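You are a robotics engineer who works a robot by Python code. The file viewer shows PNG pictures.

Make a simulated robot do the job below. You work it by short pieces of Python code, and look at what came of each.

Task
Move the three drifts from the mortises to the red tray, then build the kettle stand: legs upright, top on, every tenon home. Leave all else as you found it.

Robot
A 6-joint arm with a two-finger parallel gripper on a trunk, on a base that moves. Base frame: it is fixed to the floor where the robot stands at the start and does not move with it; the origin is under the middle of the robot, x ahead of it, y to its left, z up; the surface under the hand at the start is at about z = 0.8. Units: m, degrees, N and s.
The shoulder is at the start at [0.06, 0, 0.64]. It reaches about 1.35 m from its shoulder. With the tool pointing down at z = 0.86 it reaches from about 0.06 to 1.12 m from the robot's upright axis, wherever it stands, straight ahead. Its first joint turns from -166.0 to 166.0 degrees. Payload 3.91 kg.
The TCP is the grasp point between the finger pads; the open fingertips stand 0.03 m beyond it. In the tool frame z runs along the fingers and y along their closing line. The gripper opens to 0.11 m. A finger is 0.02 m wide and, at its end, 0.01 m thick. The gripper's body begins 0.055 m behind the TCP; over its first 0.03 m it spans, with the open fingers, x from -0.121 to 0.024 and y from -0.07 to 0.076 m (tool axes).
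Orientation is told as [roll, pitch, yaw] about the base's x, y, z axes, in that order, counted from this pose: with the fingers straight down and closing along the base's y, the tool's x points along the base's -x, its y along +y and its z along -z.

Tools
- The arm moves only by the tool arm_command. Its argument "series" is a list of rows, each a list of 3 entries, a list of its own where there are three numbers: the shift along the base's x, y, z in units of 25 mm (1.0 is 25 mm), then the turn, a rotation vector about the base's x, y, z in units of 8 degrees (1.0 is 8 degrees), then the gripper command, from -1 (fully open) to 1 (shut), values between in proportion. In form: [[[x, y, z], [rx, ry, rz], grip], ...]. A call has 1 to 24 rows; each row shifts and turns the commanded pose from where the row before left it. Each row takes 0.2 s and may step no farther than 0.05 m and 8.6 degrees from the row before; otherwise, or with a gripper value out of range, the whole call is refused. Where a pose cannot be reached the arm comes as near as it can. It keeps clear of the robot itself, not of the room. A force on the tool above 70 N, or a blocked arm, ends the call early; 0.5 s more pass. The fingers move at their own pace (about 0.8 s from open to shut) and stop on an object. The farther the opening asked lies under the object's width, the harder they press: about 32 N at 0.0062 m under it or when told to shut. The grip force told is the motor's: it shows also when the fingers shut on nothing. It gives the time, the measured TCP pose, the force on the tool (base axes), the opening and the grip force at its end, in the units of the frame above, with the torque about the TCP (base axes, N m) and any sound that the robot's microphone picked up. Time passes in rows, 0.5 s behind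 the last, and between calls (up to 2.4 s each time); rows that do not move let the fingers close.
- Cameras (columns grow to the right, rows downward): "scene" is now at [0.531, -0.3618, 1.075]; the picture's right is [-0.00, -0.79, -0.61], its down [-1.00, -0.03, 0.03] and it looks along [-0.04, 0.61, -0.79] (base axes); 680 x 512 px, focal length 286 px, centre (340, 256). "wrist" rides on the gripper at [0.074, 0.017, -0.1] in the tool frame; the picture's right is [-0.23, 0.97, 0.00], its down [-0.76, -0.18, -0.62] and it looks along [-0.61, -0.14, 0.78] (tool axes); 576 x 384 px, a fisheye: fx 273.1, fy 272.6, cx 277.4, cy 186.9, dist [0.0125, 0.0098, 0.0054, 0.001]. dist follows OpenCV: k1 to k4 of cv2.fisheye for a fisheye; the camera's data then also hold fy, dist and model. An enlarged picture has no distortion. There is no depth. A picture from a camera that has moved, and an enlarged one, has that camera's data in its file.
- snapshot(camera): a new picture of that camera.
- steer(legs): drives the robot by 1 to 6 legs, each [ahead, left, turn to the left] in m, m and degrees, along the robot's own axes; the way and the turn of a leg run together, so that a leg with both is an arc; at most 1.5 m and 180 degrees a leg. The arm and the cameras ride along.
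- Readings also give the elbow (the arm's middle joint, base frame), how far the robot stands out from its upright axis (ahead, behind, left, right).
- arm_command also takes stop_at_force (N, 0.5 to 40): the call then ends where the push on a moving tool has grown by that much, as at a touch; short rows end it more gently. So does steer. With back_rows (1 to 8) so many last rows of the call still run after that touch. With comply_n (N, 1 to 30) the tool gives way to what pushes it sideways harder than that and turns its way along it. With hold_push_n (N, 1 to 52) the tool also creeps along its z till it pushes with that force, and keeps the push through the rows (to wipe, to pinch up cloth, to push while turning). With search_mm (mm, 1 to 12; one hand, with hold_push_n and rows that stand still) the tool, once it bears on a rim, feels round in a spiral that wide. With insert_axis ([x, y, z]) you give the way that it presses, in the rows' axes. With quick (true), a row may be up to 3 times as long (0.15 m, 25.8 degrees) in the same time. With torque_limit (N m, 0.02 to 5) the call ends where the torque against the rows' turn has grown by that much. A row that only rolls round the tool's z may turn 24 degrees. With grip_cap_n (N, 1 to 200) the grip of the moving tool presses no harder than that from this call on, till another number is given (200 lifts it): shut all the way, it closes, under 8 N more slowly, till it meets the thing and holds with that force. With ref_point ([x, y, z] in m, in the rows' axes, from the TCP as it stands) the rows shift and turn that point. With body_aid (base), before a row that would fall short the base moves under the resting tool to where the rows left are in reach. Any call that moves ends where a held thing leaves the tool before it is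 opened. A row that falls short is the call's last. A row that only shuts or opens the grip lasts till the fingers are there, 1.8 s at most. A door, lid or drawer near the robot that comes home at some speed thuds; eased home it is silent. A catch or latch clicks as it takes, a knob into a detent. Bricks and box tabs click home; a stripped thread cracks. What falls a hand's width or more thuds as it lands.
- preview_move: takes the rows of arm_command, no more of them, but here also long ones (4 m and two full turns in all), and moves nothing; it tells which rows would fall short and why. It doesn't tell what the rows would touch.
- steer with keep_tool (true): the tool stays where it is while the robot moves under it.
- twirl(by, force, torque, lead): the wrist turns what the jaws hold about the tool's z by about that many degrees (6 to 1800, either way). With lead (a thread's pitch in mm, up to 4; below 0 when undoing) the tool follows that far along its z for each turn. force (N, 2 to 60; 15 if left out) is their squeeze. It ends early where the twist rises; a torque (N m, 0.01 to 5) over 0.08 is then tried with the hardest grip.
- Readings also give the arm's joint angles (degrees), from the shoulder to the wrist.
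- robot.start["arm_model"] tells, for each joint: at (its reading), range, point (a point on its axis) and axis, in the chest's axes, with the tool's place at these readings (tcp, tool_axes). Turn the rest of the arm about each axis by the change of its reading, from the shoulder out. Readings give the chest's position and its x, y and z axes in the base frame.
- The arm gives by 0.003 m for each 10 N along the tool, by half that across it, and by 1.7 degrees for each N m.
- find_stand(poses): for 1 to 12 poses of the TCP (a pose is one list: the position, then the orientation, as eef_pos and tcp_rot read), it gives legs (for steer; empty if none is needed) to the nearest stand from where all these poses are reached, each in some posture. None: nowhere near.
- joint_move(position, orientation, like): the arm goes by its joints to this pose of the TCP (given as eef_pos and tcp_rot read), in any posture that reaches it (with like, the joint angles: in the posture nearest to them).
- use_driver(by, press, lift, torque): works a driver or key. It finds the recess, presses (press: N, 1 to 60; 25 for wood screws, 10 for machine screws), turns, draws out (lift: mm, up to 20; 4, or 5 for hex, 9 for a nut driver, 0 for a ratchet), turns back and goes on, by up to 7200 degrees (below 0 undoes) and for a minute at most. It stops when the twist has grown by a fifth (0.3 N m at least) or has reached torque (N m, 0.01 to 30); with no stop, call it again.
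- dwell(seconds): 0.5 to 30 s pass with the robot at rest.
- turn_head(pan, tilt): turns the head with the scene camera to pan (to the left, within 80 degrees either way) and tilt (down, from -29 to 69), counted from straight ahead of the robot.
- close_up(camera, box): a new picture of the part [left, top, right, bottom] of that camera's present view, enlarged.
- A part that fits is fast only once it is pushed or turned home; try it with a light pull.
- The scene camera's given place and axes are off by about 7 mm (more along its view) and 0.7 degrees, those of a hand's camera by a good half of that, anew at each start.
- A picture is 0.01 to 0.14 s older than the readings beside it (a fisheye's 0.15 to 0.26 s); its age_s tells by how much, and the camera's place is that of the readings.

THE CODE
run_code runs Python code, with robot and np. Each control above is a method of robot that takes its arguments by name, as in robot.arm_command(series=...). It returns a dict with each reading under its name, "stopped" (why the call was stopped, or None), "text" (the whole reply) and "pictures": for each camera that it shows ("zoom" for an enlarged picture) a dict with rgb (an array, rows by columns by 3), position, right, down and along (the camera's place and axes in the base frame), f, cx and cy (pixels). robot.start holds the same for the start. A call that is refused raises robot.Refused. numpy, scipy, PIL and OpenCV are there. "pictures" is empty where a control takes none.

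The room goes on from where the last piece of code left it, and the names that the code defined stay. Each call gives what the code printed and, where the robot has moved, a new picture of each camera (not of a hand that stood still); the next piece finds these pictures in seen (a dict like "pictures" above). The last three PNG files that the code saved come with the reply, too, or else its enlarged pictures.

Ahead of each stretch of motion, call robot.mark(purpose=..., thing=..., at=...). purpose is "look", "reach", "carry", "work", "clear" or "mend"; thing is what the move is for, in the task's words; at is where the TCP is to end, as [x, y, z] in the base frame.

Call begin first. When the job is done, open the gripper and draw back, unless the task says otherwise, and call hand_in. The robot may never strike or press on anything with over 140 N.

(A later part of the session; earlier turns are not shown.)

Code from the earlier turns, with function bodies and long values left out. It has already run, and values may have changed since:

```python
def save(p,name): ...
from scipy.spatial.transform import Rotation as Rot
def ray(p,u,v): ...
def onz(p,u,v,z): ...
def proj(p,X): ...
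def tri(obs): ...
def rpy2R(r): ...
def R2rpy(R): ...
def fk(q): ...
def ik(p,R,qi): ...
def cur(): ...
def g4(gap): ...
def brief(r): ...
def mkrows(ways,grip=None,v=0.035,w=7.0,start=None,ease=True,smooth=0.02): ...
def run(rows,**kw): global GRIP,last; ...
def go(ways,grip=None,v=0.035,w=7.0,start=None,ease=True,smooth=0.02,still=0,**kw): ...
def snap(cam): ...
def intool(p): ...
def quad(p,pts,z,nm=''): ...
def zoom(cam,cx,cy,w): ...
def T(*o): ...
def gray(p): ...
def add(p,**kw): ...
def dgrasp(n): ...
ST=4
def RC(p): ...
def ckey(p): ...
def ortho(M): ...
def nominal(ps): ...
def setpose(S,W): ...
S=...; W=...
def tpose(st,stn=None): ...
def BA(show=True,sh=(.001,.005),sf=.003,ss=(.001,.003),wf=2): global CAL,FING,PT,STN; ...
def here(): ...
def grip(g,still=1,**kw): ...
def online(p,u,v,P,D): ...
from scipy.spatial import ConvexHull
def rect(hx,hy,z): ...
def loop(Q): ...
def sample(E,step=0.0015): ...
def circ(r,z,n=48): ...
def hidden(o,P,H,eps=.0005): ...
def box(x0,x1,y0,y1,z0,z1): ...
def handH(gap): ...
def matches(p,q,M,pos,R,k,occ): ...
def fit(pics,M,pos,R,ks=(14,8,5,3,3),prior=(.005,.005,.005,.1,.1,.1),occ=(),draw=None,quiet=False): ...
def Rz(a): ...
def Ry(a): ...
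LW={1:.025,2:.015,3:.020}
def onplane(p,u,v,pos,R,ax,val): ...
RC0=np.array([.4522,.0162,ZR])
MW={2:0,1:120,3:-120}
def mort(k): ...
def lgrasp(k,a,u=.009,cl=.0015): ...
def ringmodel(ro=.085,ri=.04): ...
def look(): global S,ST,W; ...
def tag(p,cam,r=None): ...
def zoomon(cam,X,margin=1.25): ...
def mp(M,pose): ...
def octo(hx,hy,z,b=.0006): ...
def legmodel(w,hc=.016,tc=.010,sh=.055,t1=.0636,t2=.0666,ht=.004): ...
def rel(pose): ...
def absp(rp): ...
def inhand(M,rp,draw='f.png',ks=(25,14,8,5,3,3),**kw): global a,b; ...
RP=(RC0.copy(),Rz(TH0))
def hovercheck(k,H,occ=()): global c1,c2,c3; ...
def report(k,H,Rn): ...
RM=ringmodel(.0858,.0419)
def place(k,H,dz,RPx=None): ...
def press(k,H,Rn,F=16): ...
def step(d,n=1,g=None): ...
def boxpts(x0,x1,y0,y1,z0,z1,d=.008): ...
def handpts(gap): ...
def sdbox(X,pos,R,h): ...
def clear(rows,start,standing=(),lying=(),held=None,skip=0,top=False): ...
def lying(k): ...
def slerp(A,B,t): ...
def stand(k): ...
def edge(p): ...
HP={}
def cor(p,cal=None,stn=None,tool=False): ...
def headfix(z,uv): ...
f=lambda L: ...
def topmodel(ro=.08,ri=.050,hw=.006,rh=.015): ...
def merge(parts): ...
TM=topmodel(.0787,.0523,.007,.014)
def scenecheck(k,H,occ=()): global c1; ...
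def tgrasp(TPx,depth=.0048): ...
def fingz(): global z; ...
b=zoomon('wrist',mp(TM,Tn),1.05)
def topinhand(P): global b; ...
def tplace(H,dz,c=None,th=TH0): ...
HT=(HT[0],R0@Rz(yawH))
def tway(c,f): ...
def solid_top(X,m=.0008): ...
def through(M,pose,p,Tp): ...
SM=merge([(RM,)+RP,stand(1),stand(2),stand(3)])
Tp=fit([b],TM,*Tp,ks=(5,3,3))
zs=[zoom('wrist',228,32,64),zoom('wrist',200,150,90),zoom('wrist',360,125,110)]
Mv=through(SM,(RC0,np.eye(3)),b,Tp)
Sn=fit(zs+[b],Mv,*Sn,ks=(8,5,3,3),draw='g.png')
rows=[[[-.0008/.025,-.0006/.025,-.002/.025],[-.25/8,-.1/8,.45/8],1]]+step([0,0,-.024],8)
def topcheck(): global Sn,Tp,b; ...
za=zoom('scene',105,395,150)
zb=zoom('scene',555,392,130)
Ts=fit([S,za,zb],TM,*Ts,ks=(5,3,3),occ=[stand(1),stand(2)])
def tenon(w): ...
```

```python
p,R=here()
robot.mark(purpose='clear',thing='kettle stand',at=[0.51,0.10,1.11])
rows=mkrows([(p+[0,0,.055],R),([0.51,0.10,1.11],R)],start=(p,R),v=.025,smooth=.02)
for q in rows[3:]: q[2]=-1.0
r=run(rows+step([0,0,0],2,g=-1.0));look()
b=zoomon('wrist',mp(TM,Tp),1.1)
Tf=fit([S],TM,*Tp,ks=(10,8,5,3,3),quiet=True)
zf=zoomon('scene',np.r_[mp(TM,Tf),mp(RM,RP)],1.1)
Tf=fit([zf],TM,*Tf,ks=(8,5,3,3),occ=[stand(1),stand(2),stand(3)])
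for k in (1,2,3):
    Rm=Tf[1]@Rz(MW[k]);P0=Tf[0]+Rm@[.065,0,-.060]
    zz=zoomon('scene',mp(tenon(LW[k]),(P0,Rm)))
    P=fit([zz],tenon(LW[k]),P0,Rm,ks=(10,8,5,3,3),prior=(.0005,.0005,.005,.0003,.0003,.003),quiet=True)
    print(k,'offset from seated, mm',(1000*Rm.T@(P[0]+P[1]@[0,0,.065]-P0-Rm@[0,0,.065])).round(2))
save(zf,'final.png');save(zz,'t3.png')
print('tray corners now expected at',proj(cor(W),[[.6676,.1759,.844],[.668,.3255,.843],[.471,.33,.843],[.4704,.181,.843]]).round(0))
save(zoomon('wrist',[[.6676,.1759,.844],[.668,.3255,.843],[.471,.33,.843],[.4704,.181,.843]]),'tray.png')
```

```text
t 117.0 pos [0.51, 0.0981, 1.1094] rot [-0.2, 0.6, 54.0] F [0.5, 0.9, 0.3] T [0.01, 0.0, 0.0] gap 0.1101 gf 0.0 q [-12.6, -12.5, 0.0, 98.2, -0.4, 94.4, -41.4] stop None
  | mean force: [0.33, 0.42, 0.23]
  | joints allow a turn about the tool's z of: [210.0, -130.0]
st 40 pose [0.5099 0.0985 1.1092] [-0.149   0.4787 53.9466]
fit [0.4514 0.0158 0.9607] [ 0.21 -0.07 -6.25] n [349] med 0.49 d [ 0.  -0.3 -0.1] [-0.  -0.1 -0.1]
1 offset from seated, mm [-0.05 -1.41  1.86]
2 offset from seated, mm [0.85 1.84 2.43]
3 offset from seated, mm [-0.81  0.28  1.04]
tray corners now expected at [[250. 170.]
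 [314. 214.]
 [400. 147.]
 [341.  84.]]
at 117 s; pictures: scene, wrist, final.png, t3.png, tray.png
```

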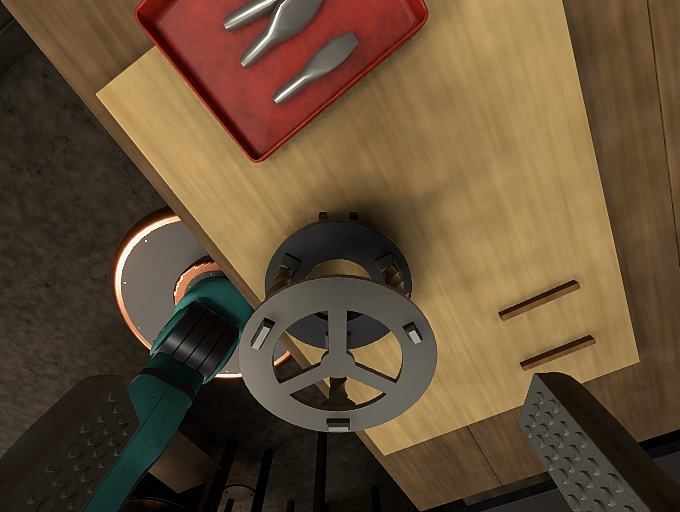

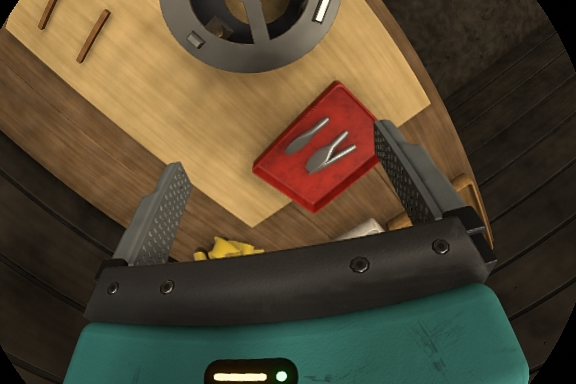

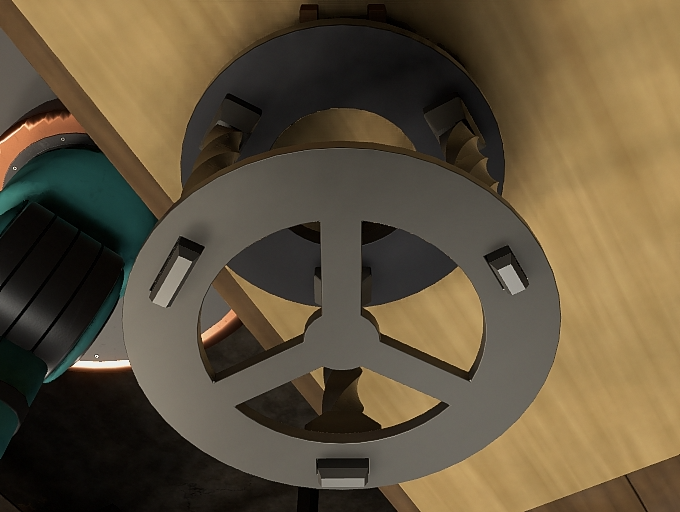

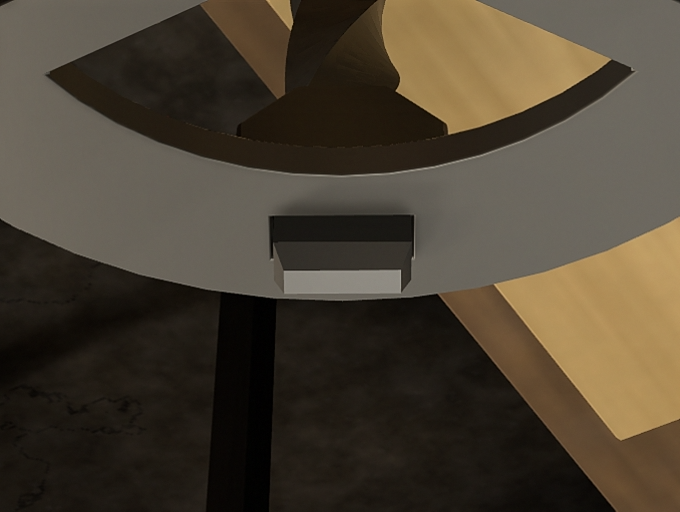

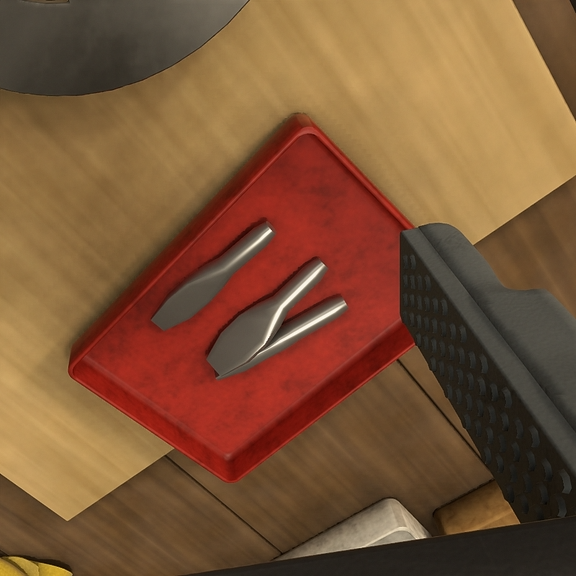

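Request:
hand_in()

```text
Handed in.
```

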